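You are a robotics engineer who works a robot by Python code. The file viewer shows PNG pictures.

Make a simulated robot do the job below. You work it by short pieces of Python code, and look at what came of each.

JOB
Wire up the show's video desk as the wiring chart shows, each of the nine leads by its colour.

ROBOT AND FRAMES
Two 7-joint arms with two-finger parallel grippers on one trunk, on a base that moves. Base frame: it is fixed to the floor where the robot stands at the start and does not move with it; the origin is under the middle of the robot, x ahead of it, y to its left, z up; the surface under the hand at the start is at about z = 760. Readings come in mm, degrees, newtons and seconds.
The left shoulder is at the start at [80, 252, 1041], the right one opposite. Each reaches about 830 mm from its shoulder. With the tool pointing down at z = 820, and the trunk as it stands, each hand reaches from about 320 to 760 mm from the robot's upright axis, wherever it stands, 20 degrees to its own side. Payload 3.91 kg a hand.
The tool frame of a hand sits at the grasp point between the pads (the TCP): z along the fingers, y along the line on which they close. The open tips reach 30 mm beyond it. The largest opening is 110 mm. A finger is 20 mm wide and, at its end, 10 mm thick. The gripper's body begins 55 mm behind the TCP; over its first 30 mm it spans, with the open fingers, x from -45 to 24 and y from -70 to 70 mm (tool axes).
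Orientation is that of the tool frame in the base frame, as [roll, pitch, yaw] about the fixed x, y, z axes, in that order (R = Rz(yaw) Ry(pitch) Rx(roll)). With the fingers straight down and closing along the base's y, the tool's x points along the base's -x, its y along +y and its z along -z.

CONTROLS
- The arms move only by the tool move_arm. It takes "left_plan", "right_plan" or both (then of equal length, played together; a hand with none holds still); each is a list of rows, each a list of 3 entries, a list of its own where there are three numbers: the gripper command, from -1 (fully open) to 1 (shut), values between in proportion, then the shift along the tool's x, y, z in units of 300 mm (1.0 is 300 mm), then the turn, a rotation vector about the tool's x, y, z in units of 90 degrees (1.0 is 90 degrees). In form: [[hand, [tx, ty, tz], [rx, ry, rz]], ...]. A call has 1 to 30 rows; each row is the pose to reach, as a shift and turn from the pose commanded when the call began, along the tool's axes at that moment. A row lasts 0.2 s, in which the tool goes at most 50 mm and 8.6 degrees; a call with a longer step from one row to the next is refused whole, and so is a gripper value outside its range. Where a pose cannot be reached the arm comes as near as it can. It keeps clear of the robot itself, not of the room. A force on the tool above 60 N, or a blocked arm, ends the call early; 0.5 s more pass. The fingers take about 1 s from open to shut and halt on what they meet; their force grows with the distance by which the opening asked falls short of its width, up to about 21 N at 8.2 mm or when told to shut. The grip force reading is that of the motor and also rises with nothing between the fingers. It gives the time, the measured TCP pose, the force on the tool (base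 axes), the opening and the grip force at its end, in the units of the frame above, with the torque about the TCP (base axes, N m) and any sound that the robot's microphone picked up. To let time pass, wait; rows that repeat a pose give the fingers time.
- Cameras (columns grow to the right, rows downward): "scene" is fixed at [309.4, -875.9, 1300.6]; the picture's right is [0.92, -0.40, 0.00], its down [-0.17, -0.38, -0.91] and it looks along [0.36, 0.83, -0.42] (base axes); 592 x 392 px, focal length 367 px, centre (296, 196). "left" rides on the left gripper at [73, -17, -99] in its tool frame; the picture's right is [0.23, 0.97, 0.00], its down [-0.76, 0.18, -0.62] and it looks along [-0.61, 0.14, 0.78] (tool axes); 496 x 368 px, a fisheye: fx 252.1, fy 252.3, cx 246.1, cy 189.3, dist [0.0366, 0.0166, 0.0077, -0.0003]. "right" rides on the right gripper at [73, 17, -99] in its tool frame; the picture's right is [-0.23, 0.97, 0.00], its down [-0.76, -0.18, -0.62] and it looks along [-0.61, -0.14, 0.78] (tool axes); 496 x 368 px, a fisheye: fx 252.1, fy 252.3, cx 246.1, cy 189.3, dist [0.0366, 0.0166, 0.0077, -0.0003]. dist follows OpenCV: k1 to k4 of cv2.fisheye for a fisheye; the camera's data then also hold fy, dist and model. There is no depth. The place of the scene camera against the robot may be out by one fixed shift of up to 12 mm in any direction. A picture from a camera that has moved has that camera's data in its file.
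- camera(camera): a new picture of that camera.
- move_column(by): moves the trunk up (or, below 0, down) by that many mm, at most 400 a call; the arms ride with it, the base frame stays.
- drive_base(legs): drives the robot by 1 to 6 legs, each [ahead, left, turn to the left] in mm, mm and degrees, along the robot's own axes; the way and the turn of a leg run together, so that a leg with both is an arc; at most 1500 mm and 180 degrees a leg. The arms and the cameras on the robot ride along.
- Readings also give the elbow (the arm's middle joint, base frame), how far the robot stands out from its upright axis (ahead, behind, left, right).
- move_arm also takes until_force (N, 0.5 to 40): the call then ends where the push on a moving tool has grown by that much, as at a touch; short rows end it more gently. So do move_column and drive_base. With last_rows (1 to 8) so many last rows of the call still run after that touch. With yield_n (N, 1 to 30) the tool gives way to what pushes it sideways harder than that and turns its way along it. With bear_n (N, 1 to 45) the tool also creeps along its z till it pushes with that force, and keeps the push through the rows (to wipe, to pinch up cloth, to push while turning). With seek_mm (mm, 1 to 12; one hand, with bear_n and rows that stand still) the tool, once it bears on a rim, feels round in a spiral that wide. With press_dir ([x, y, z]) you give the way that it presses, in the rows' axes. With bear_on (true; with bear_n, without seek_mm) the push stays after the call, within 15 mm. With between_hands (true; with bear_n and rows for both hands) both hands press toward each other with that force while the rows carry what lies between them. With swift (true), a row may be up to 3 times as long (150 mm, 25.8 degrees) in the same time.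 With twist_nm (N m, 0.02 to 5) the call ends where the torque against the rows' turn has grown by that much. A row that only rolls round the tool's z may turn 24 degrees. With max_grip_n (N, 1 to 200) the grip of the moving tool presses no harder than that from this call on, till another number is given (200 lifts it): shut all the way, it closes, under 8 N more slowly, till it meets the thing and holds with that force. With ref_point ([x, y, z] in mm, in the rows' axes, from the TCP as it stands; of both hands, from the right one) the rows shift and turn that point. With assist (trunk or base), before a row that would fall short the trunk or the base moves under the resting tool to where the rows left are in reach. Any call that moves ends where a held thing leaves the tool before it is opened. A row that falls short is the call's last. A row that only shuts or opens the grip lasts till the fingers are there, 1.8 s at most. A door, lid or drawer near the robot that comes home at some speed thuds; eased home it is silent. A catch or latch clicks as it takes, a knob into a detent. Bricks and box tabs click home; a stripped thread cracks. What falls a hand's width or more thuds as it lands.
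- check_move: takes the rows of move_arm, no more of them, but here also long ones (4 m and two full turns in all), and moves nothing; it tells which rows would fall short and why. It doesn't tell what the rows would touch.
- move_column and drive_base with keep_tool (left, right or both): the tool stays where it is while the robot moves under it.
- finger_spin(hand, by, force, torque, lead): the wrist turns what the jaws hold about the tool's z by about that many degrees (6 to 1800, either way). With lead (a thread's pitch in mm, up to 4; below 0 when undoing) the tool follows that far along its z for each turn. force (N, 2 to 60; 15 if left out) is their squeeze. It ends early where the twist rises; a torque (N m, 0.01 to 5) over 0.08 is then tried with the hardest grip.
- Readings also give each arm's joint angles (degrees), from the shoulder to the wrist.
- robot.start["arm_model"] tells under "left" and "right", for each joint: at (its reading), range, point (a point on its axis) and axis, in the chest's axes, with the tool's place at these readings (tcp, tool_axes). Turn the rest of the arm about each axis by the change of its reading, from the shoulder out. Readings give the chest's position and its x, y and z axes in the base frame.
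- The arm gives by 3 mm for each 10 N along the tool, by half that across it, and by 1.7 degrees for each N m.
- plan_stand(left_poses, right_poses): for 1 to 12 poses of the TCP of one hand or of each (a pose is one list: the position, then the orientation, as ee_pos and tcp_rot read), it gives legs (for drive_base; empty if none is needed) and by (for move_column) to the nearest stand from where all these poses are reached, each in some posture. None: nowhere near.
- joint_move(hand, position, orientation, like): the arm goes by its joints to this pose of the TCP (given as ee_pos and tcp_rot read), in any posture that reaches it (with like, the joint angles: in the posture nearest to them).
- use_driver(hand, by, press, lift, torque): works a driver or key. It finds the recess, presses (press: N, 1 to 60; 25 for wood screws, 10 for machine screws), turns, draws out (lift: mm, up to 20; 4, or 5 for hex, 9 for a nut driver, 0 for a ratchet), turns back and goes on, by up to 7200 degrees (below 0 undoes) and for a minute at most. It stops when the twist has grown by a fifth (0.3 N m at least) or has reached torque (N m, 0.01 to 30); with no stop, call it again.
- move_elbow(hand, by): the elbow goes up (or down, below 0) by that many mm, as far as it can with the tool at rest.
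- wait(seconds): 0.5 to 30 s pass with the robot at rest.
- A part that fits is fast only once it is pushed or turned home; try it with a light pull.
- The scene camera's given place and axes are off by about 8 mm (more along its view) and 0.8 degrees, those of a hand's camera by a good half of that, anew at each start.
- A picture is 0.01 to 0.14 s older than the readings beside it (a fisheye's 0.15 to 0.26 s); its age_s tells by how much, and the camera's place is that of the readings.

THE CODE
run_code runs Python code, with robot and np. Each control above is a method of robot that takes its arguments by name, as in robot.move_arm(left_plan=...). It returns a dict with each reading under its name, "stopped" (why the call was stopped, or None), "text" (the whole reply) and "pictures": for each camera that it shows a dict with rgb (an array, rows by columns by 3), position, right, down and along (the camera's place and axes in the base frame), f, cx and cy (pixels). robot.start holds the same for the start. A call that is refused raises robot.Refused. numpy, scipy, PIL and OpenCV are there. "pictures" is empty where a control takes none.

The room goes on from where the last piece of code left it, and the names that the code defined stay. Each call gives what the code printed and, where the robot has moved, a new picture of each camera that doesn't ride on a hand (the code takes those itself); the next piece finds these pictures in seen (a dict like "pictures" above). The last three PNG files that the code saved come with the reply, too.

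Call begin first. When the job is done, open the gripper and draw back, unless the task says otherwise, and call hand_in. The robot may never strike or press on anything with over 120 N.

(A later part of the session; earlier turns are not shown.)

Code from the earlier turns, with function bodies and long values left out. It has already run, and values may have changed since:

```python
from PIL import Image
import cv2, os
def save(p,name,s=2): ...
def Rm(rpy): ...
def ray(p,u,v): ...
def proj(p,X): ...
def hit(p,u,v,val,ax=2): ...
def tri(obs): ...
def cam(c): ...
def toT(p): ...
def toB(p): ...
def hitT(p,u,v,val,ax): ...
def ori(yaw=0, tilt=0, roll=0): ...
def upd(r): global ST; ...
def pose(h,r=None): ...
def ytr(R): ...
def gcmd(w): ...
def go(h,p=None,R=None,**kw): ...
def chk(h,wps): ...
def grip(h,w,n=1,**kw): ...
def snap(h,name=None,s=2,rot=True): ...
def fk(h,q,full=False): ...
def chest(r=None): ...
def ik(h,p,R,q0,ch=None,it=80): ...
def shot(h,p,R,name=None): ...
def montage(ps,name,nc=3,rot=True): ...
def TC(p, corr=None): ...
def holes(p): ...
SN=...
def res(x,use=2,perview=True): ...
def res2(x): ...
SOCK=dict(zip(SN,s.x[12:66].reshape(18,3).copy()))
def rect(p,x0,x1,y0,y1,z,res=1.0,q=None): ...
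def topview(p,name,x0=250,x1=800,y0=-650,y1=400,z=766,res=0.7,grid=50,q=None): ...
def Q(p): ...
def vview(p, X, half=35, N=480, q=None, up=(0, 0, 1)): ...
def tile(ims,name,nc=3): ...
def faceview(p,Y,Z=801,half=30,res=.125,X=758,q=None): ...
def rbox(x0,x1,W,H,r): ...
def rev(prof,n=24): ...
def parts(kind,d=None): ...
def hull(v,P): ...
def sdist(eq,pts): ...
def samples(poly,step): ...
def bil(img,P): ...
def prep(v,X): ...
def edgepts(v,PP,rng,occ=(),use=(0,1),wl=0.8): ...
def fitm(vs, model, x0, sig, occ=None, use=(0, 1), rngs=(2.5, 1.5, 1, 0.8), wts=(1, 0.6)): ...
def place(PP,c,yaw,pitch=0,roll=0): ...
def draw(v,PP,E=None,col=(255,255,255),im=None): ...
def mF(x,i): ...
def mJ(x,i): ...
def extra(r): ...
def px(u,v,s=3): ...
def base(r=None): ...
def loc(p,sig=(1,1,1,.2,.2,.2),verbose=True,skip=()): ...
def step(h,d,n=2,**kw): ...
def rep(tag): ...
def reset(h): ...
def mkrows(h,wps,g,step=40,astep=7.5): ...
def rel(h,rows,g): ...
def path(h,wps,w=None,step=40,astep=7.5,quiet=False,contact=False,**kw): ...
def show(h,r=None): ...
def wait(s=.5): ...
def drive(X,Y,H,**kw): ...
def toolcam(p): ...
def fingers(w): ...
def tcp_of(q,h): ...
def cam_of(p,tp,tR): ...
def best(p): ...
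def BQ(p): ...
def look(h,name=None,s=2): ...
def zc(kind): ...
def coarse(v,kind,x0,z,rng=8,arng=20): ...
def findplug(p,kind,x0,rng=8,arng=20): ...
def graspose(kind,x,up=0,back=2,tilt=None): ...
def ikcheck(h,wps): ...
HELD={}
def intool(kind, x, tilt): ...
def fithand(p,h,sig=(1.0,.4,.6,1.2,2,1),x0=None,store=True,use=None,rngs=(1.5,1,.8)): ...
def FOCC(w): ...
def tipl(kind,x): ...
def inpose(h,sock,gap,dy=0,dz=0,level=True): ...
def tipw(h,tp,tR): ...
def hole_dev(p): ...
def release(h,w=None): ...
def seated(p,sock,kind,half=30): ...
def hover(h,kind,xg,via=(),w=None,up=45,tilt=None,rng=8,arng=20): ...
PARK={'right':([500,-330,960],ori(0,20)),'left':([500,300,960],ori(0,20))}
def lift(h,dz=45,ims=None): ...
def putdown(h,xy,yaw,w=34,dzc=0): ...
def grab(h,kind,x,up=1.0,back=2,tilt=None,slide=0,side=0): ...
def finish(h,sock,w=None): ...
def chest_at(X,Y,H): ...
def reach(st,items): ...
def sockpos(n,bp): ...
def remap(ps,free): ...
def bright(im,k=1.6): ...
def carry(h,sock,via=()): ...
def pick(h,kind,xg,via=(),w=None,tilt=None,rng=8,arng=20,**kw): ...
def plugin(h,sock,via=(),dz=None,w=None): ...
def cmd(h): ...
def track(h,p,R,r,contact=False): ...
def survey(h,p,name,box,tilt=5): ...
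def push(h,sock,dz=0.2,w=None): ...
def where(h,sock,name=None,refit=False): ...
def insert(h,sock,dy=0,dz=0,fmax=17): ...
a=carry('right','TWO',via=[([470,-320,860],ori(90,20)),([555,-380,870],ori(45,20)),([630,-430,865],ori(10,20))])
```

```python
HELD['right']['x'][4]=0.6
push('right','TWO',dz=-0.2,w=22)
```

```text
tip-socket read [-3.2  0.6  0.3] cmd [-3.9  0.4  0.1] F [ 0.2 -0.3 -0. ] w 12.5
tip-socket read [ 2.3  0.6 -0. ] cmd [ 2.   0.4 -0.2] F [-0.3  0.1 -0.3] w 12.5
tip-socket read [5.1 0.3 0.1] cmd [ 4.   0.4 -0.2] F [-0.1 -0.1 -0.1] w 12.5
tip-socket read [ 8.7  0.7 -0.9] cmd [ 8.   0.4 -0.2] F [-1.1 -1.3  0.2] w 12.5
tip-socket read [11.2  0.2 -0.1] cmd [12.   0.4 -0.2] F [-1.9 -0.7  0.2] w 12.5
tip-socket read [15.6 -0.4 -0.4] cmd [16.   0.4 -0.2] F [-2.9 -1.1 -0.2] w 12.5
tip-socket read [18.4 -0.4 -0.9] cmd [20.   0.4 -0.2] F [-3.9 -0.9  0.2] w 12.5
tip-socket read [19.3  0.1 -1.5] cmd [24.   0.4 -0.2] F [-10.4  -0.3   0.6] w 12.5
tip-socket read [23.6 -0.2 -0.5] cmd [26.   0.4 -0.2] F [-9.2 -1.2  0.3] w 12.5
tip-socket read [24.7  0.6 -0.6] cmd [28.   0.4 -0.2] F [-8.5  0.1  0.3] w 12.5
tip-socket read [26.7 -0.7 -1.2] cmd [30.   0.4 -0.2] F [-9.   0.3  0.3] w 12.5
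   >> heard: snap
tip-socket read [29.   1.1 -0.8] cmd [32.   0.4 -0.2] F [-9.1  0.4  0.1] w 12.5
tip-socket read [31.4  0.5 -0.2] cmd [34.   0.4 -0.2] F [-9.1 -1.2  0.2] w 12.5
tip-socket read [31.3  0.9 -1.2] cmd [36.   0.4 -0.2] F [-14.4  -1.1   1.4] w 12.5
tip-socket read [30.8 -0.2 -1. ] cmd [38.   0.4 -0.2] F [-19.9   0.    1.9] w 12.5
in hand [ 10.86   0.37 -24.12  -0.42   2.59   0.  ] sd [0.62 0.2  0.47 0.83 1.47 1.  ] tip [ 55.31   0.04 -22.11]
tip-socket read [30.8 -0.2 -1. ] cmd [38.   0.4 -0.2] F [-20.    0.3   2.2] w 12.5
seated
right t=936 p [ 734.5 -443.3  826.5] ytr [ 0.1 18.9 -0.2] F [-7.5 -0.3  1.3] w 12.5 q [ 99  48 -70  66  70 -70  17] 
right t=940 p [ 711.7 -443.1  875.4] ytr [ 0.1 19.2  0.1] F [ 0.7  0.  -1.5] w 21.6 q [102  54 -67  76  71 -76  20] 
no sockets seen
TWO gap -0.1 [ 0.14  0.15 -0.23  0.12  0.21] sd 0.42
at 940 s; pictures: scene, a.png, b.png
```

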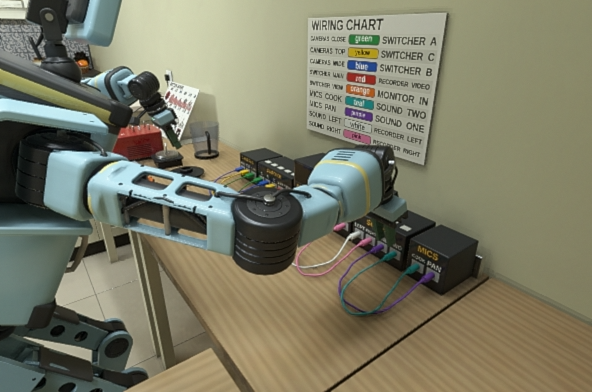

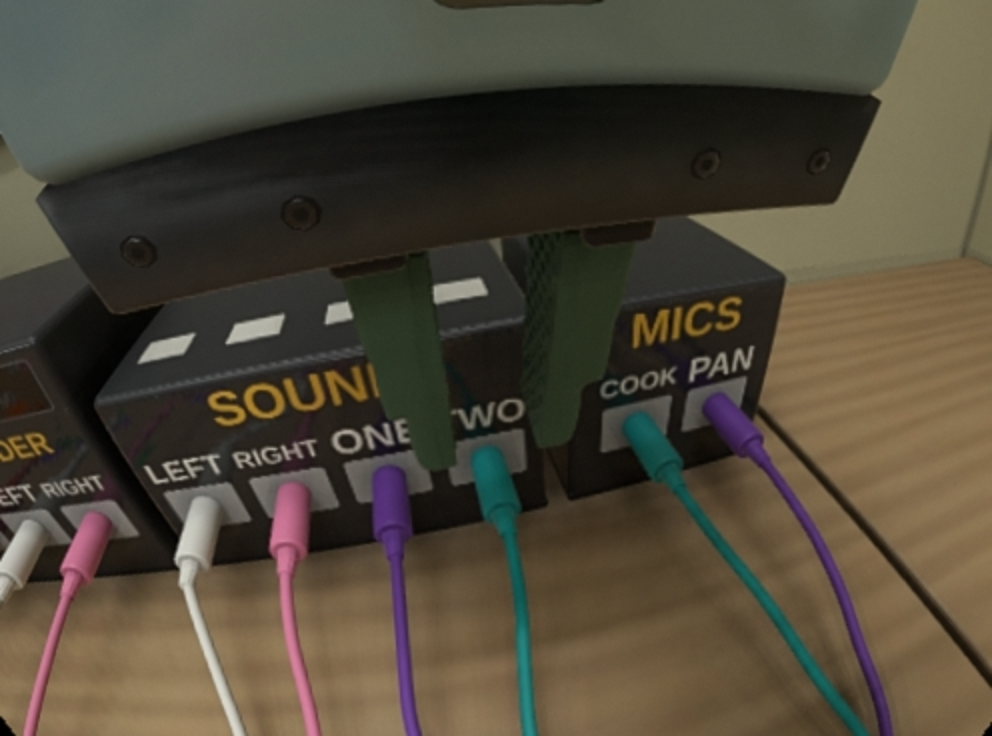

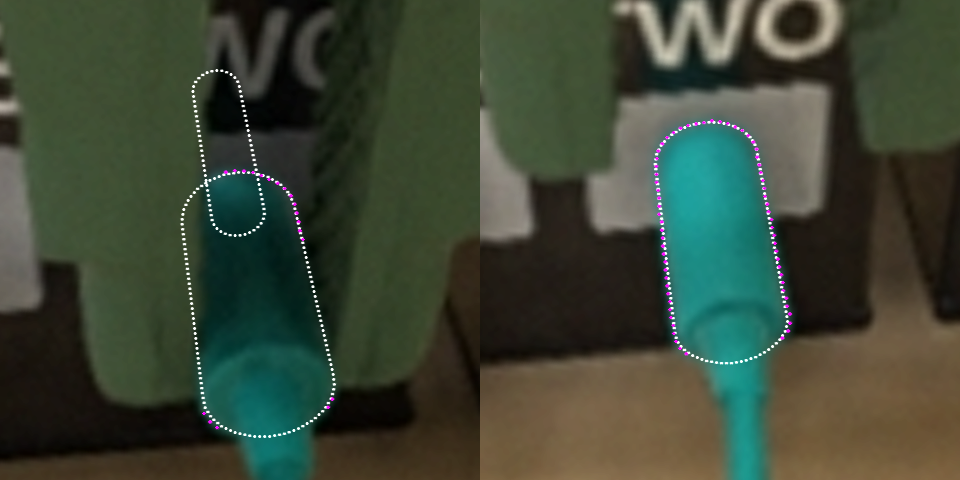

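```python
VIEWS=[]
go('right',[670,-440,930],ori(0,15),w=110)
for Y in (-500,-390,-260,-140):
    p=np.array([690,Y,925.]); R=ori(0,3)
    if ikcheck('right',[(p,R)])<0.02: go('right',p,R,quiet=True); VIEWS.append(look('right'))
path('right',[([600,-250,960],ori(0,15)),PARK['right']])
for Y in (270,150,50):
    p=np.array([690,Y,925.]); R=ori(0,3)
    if ikcheck('left',[(p,R)])<0.02: go('left',p,R,w=110,quiet=True); VIEWS.append(look('left'))
path('left',[([600,200,960],ori(0,15)),PARK['left']])
ims=[]
for n in SN:
    kind='F' if SN.index(n)<10 else 'J'
    p=min(VIEWS,key=lambda p:abs(BQ(p)['position'][1]-SOCK[n][1])); q=BQ(p)
    v=vview(p,SOCK[n]+[-8,0,4],half=30,N=300,q=q); im=bright(v['rgb'],1.3); cv2.putText(im,n,(5,290),0,.7,(255,255,255),2); ims.append(im)
tile(ims,'a.png',6)
montage(VIEWS,'b.png',3)
```

```text
right t=941 p [ 672.1 -436.8  928.9] ytr [ 0.1 15.1 -0.3] F [-0.2  0.   0.6] w 104.2 q [105  58 -65  86  74 -88  24] 
ik right worst 0.001 [111  50 -68  59  77 -97   7] elbow [ 375. -506. 1069.]
ik right worst 0.000 [111  45 -69  72  78 -98  24] elbow [ 392. -487. 1062.]
ik right worst 0.000 [ 110   33  -70   76   76 -100   39] elbow [ 429. -430. 1056.]
ik right worst 0.000 [ 112   19  -72   71   75 -100   49] elbow [ 461. -350. 1058.]
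right t=950 p [ 500.8 -330.6  960.4] ytr [-0.  20.   0.1] F [0.6 0.4 0.2] w 109.8 q [102  72 -60 134  77 -92  59] 
ik left worst 0.000 [120  40 -87  76  88 -91  36] elbow [ 413.  425. 1099.]
ik left worst 0.000 [119  27 -86  74  86 -92  48] elbow [ 451.  356. 1096.]
ik left worst 0.000 [119  13 -86  66  85 -92  53] elbow [ 472.  277. 1098.]
left t=957 p [500.5 301.  962.7] ytr [ 0.  20.1  0. ] F [ 0.6 -0.7 -0.3] w 109.9 q [121  75 -82 134  79 -86  59]
at 957 s; pictures: scene, a.png, b.png
```

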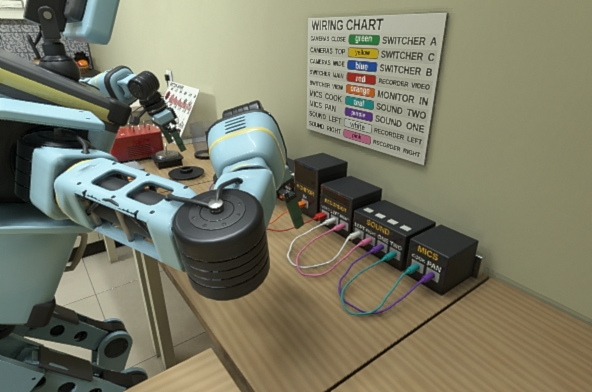

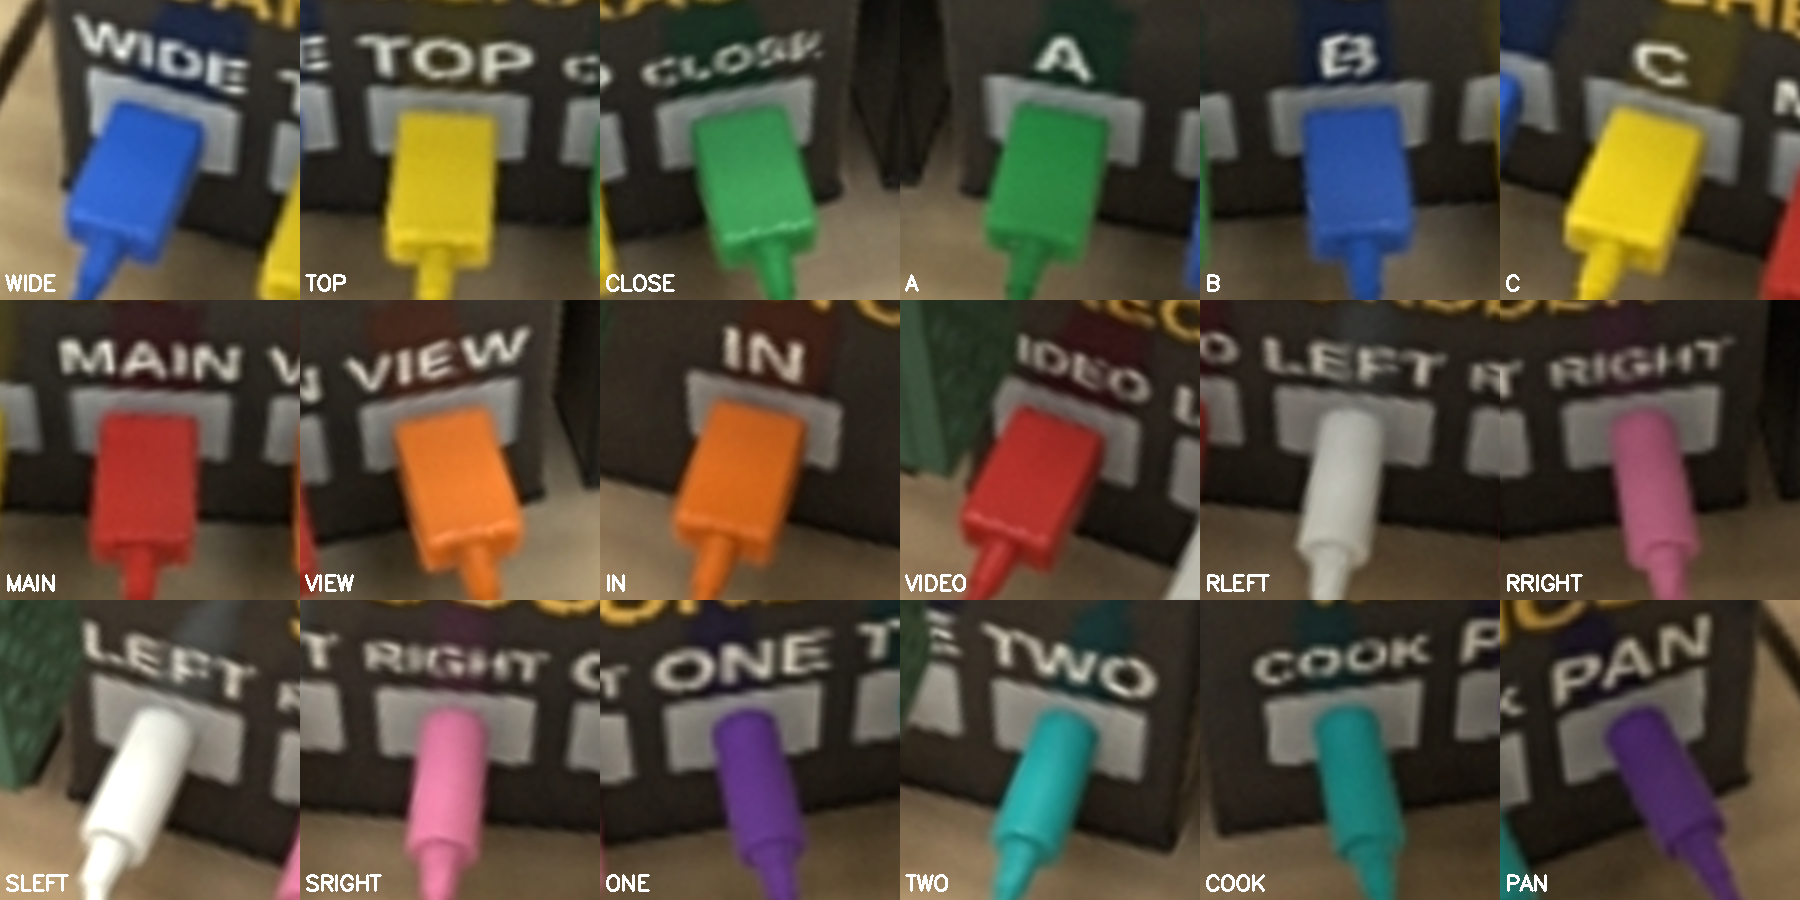

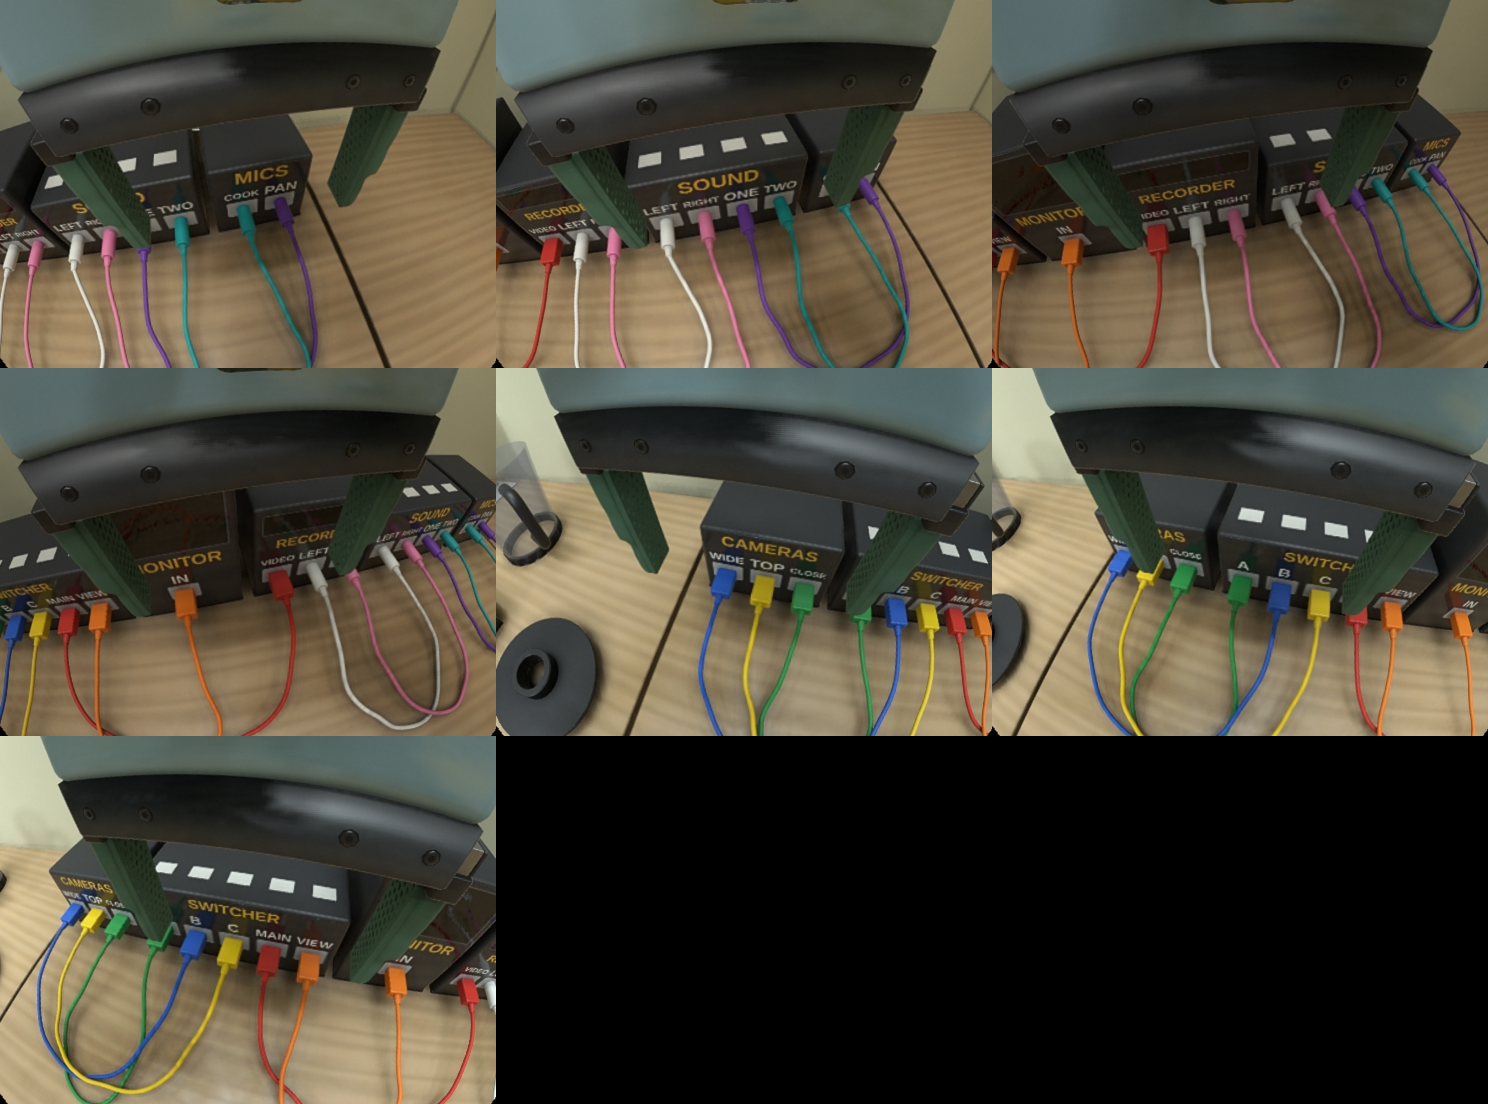

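```python
go('left',[490,250,1050],ori(0,10),w=110); go('right',[490,-250,1050],ori(0,10),w=110)
drive(0,-16,0)
wait(3)
s=snap('scene'); Image.fromarray(s['rgb']).resize((1776,1176),Image.BICUBIC).save('c.png')
a=snap('left','a.png');b=snap('right','b.png'); show('left');show('right')
```

```text
left t=958 p [ 489.3  250.5 1049.2] ytr [ 0.1 10.2  0. ] F [ 0.3  0.  -1. ] w 109.9 q [ 132   62  -76  126  100 -102   66] 
right t=959 p [ 491.4 -251.  1052.9] ytr [-0.3  9.8  0.1] F [-0.  -0.2 -0.4] w 109.8 q [ 121   52  -63  125   97 -110   73] 
base [ -1.93 -16.79   0.12] None
left t=964 p [ 419.8  252.2 1050.3] ytr [ 0.1 10.2 -0.2] F [ 0.1 -0.  -0.1] w 109.9 q [ 132   61  -76  126  100 -102   66] 
right t=964 p [ 422.1 -251.5 1050.3] ytr [-0.2  9.7  0.1] F [-0.1  0.1  0. ] w 109.8 q [ 121   52  -63  125   97 -110   73]
at 964 s; pictures: scene, c.png, a.png, b.png
```

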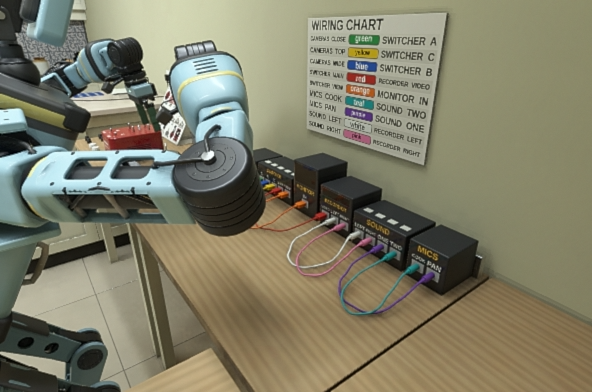

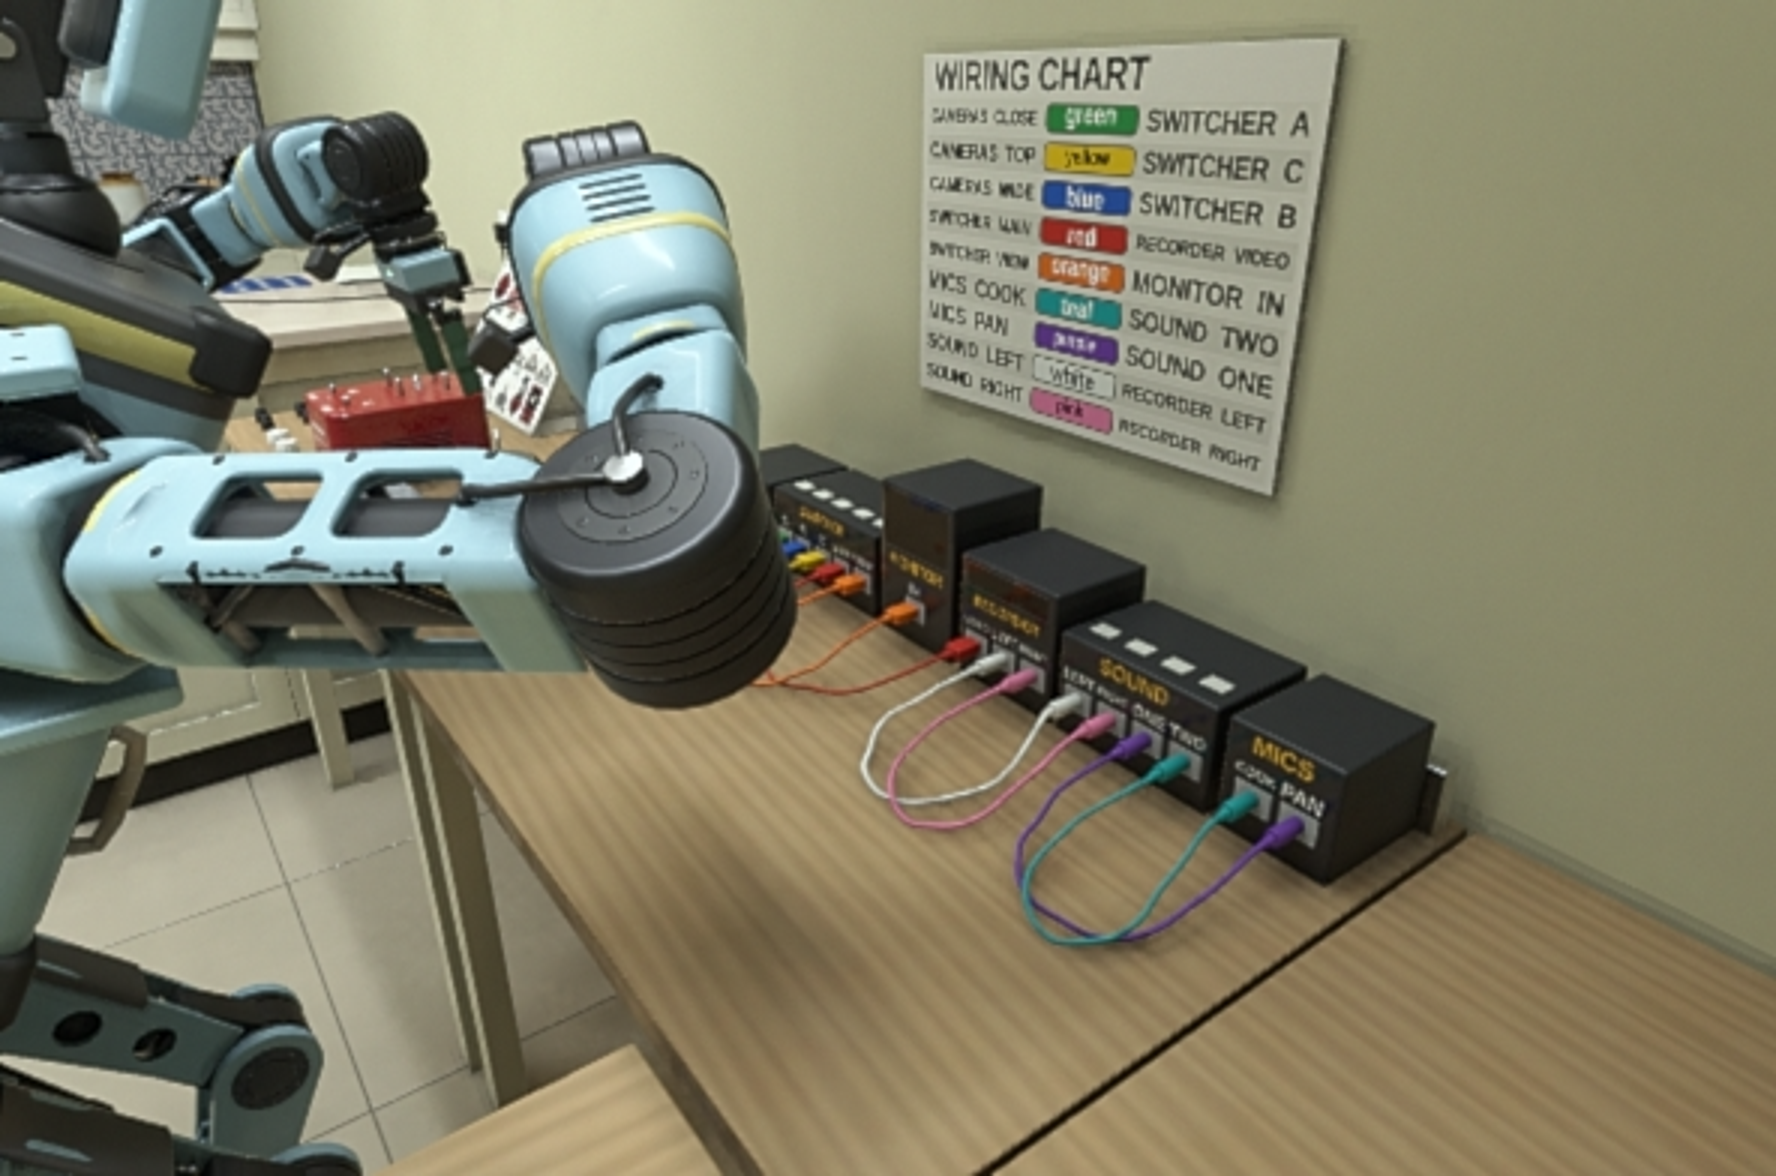

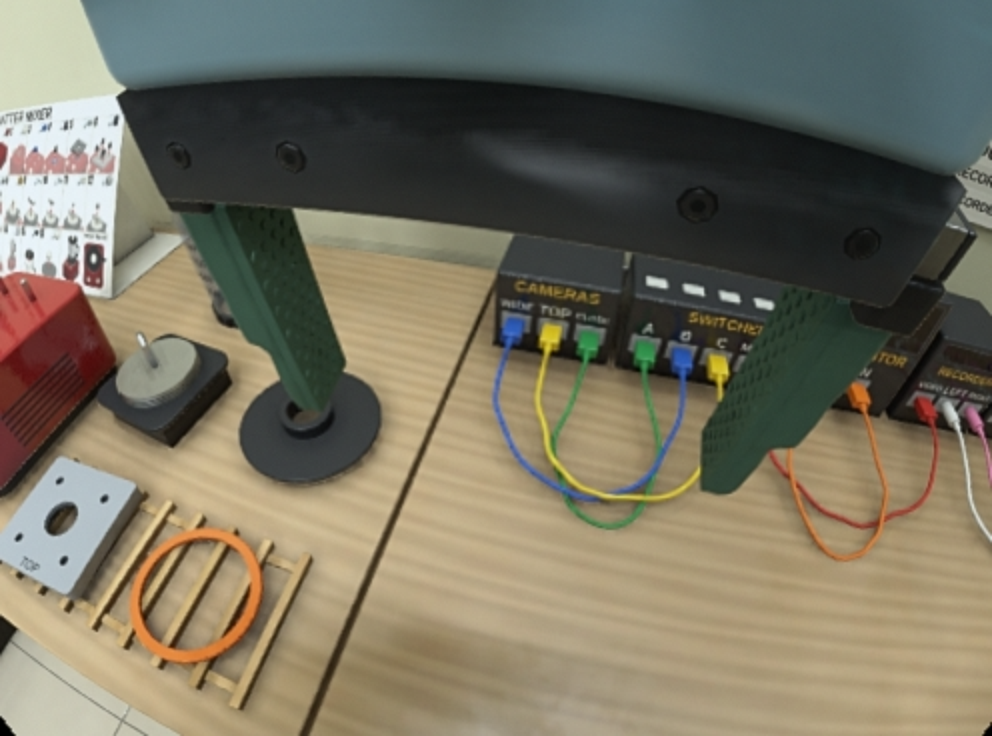

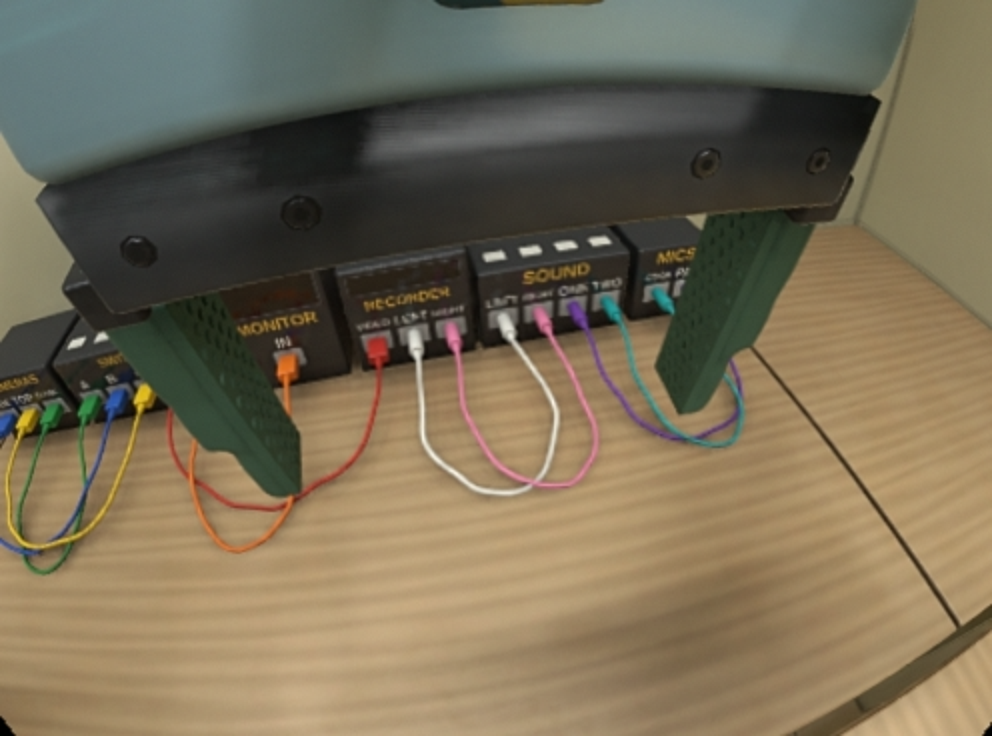

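Request:
hand_in()

```text
Handed in.
```

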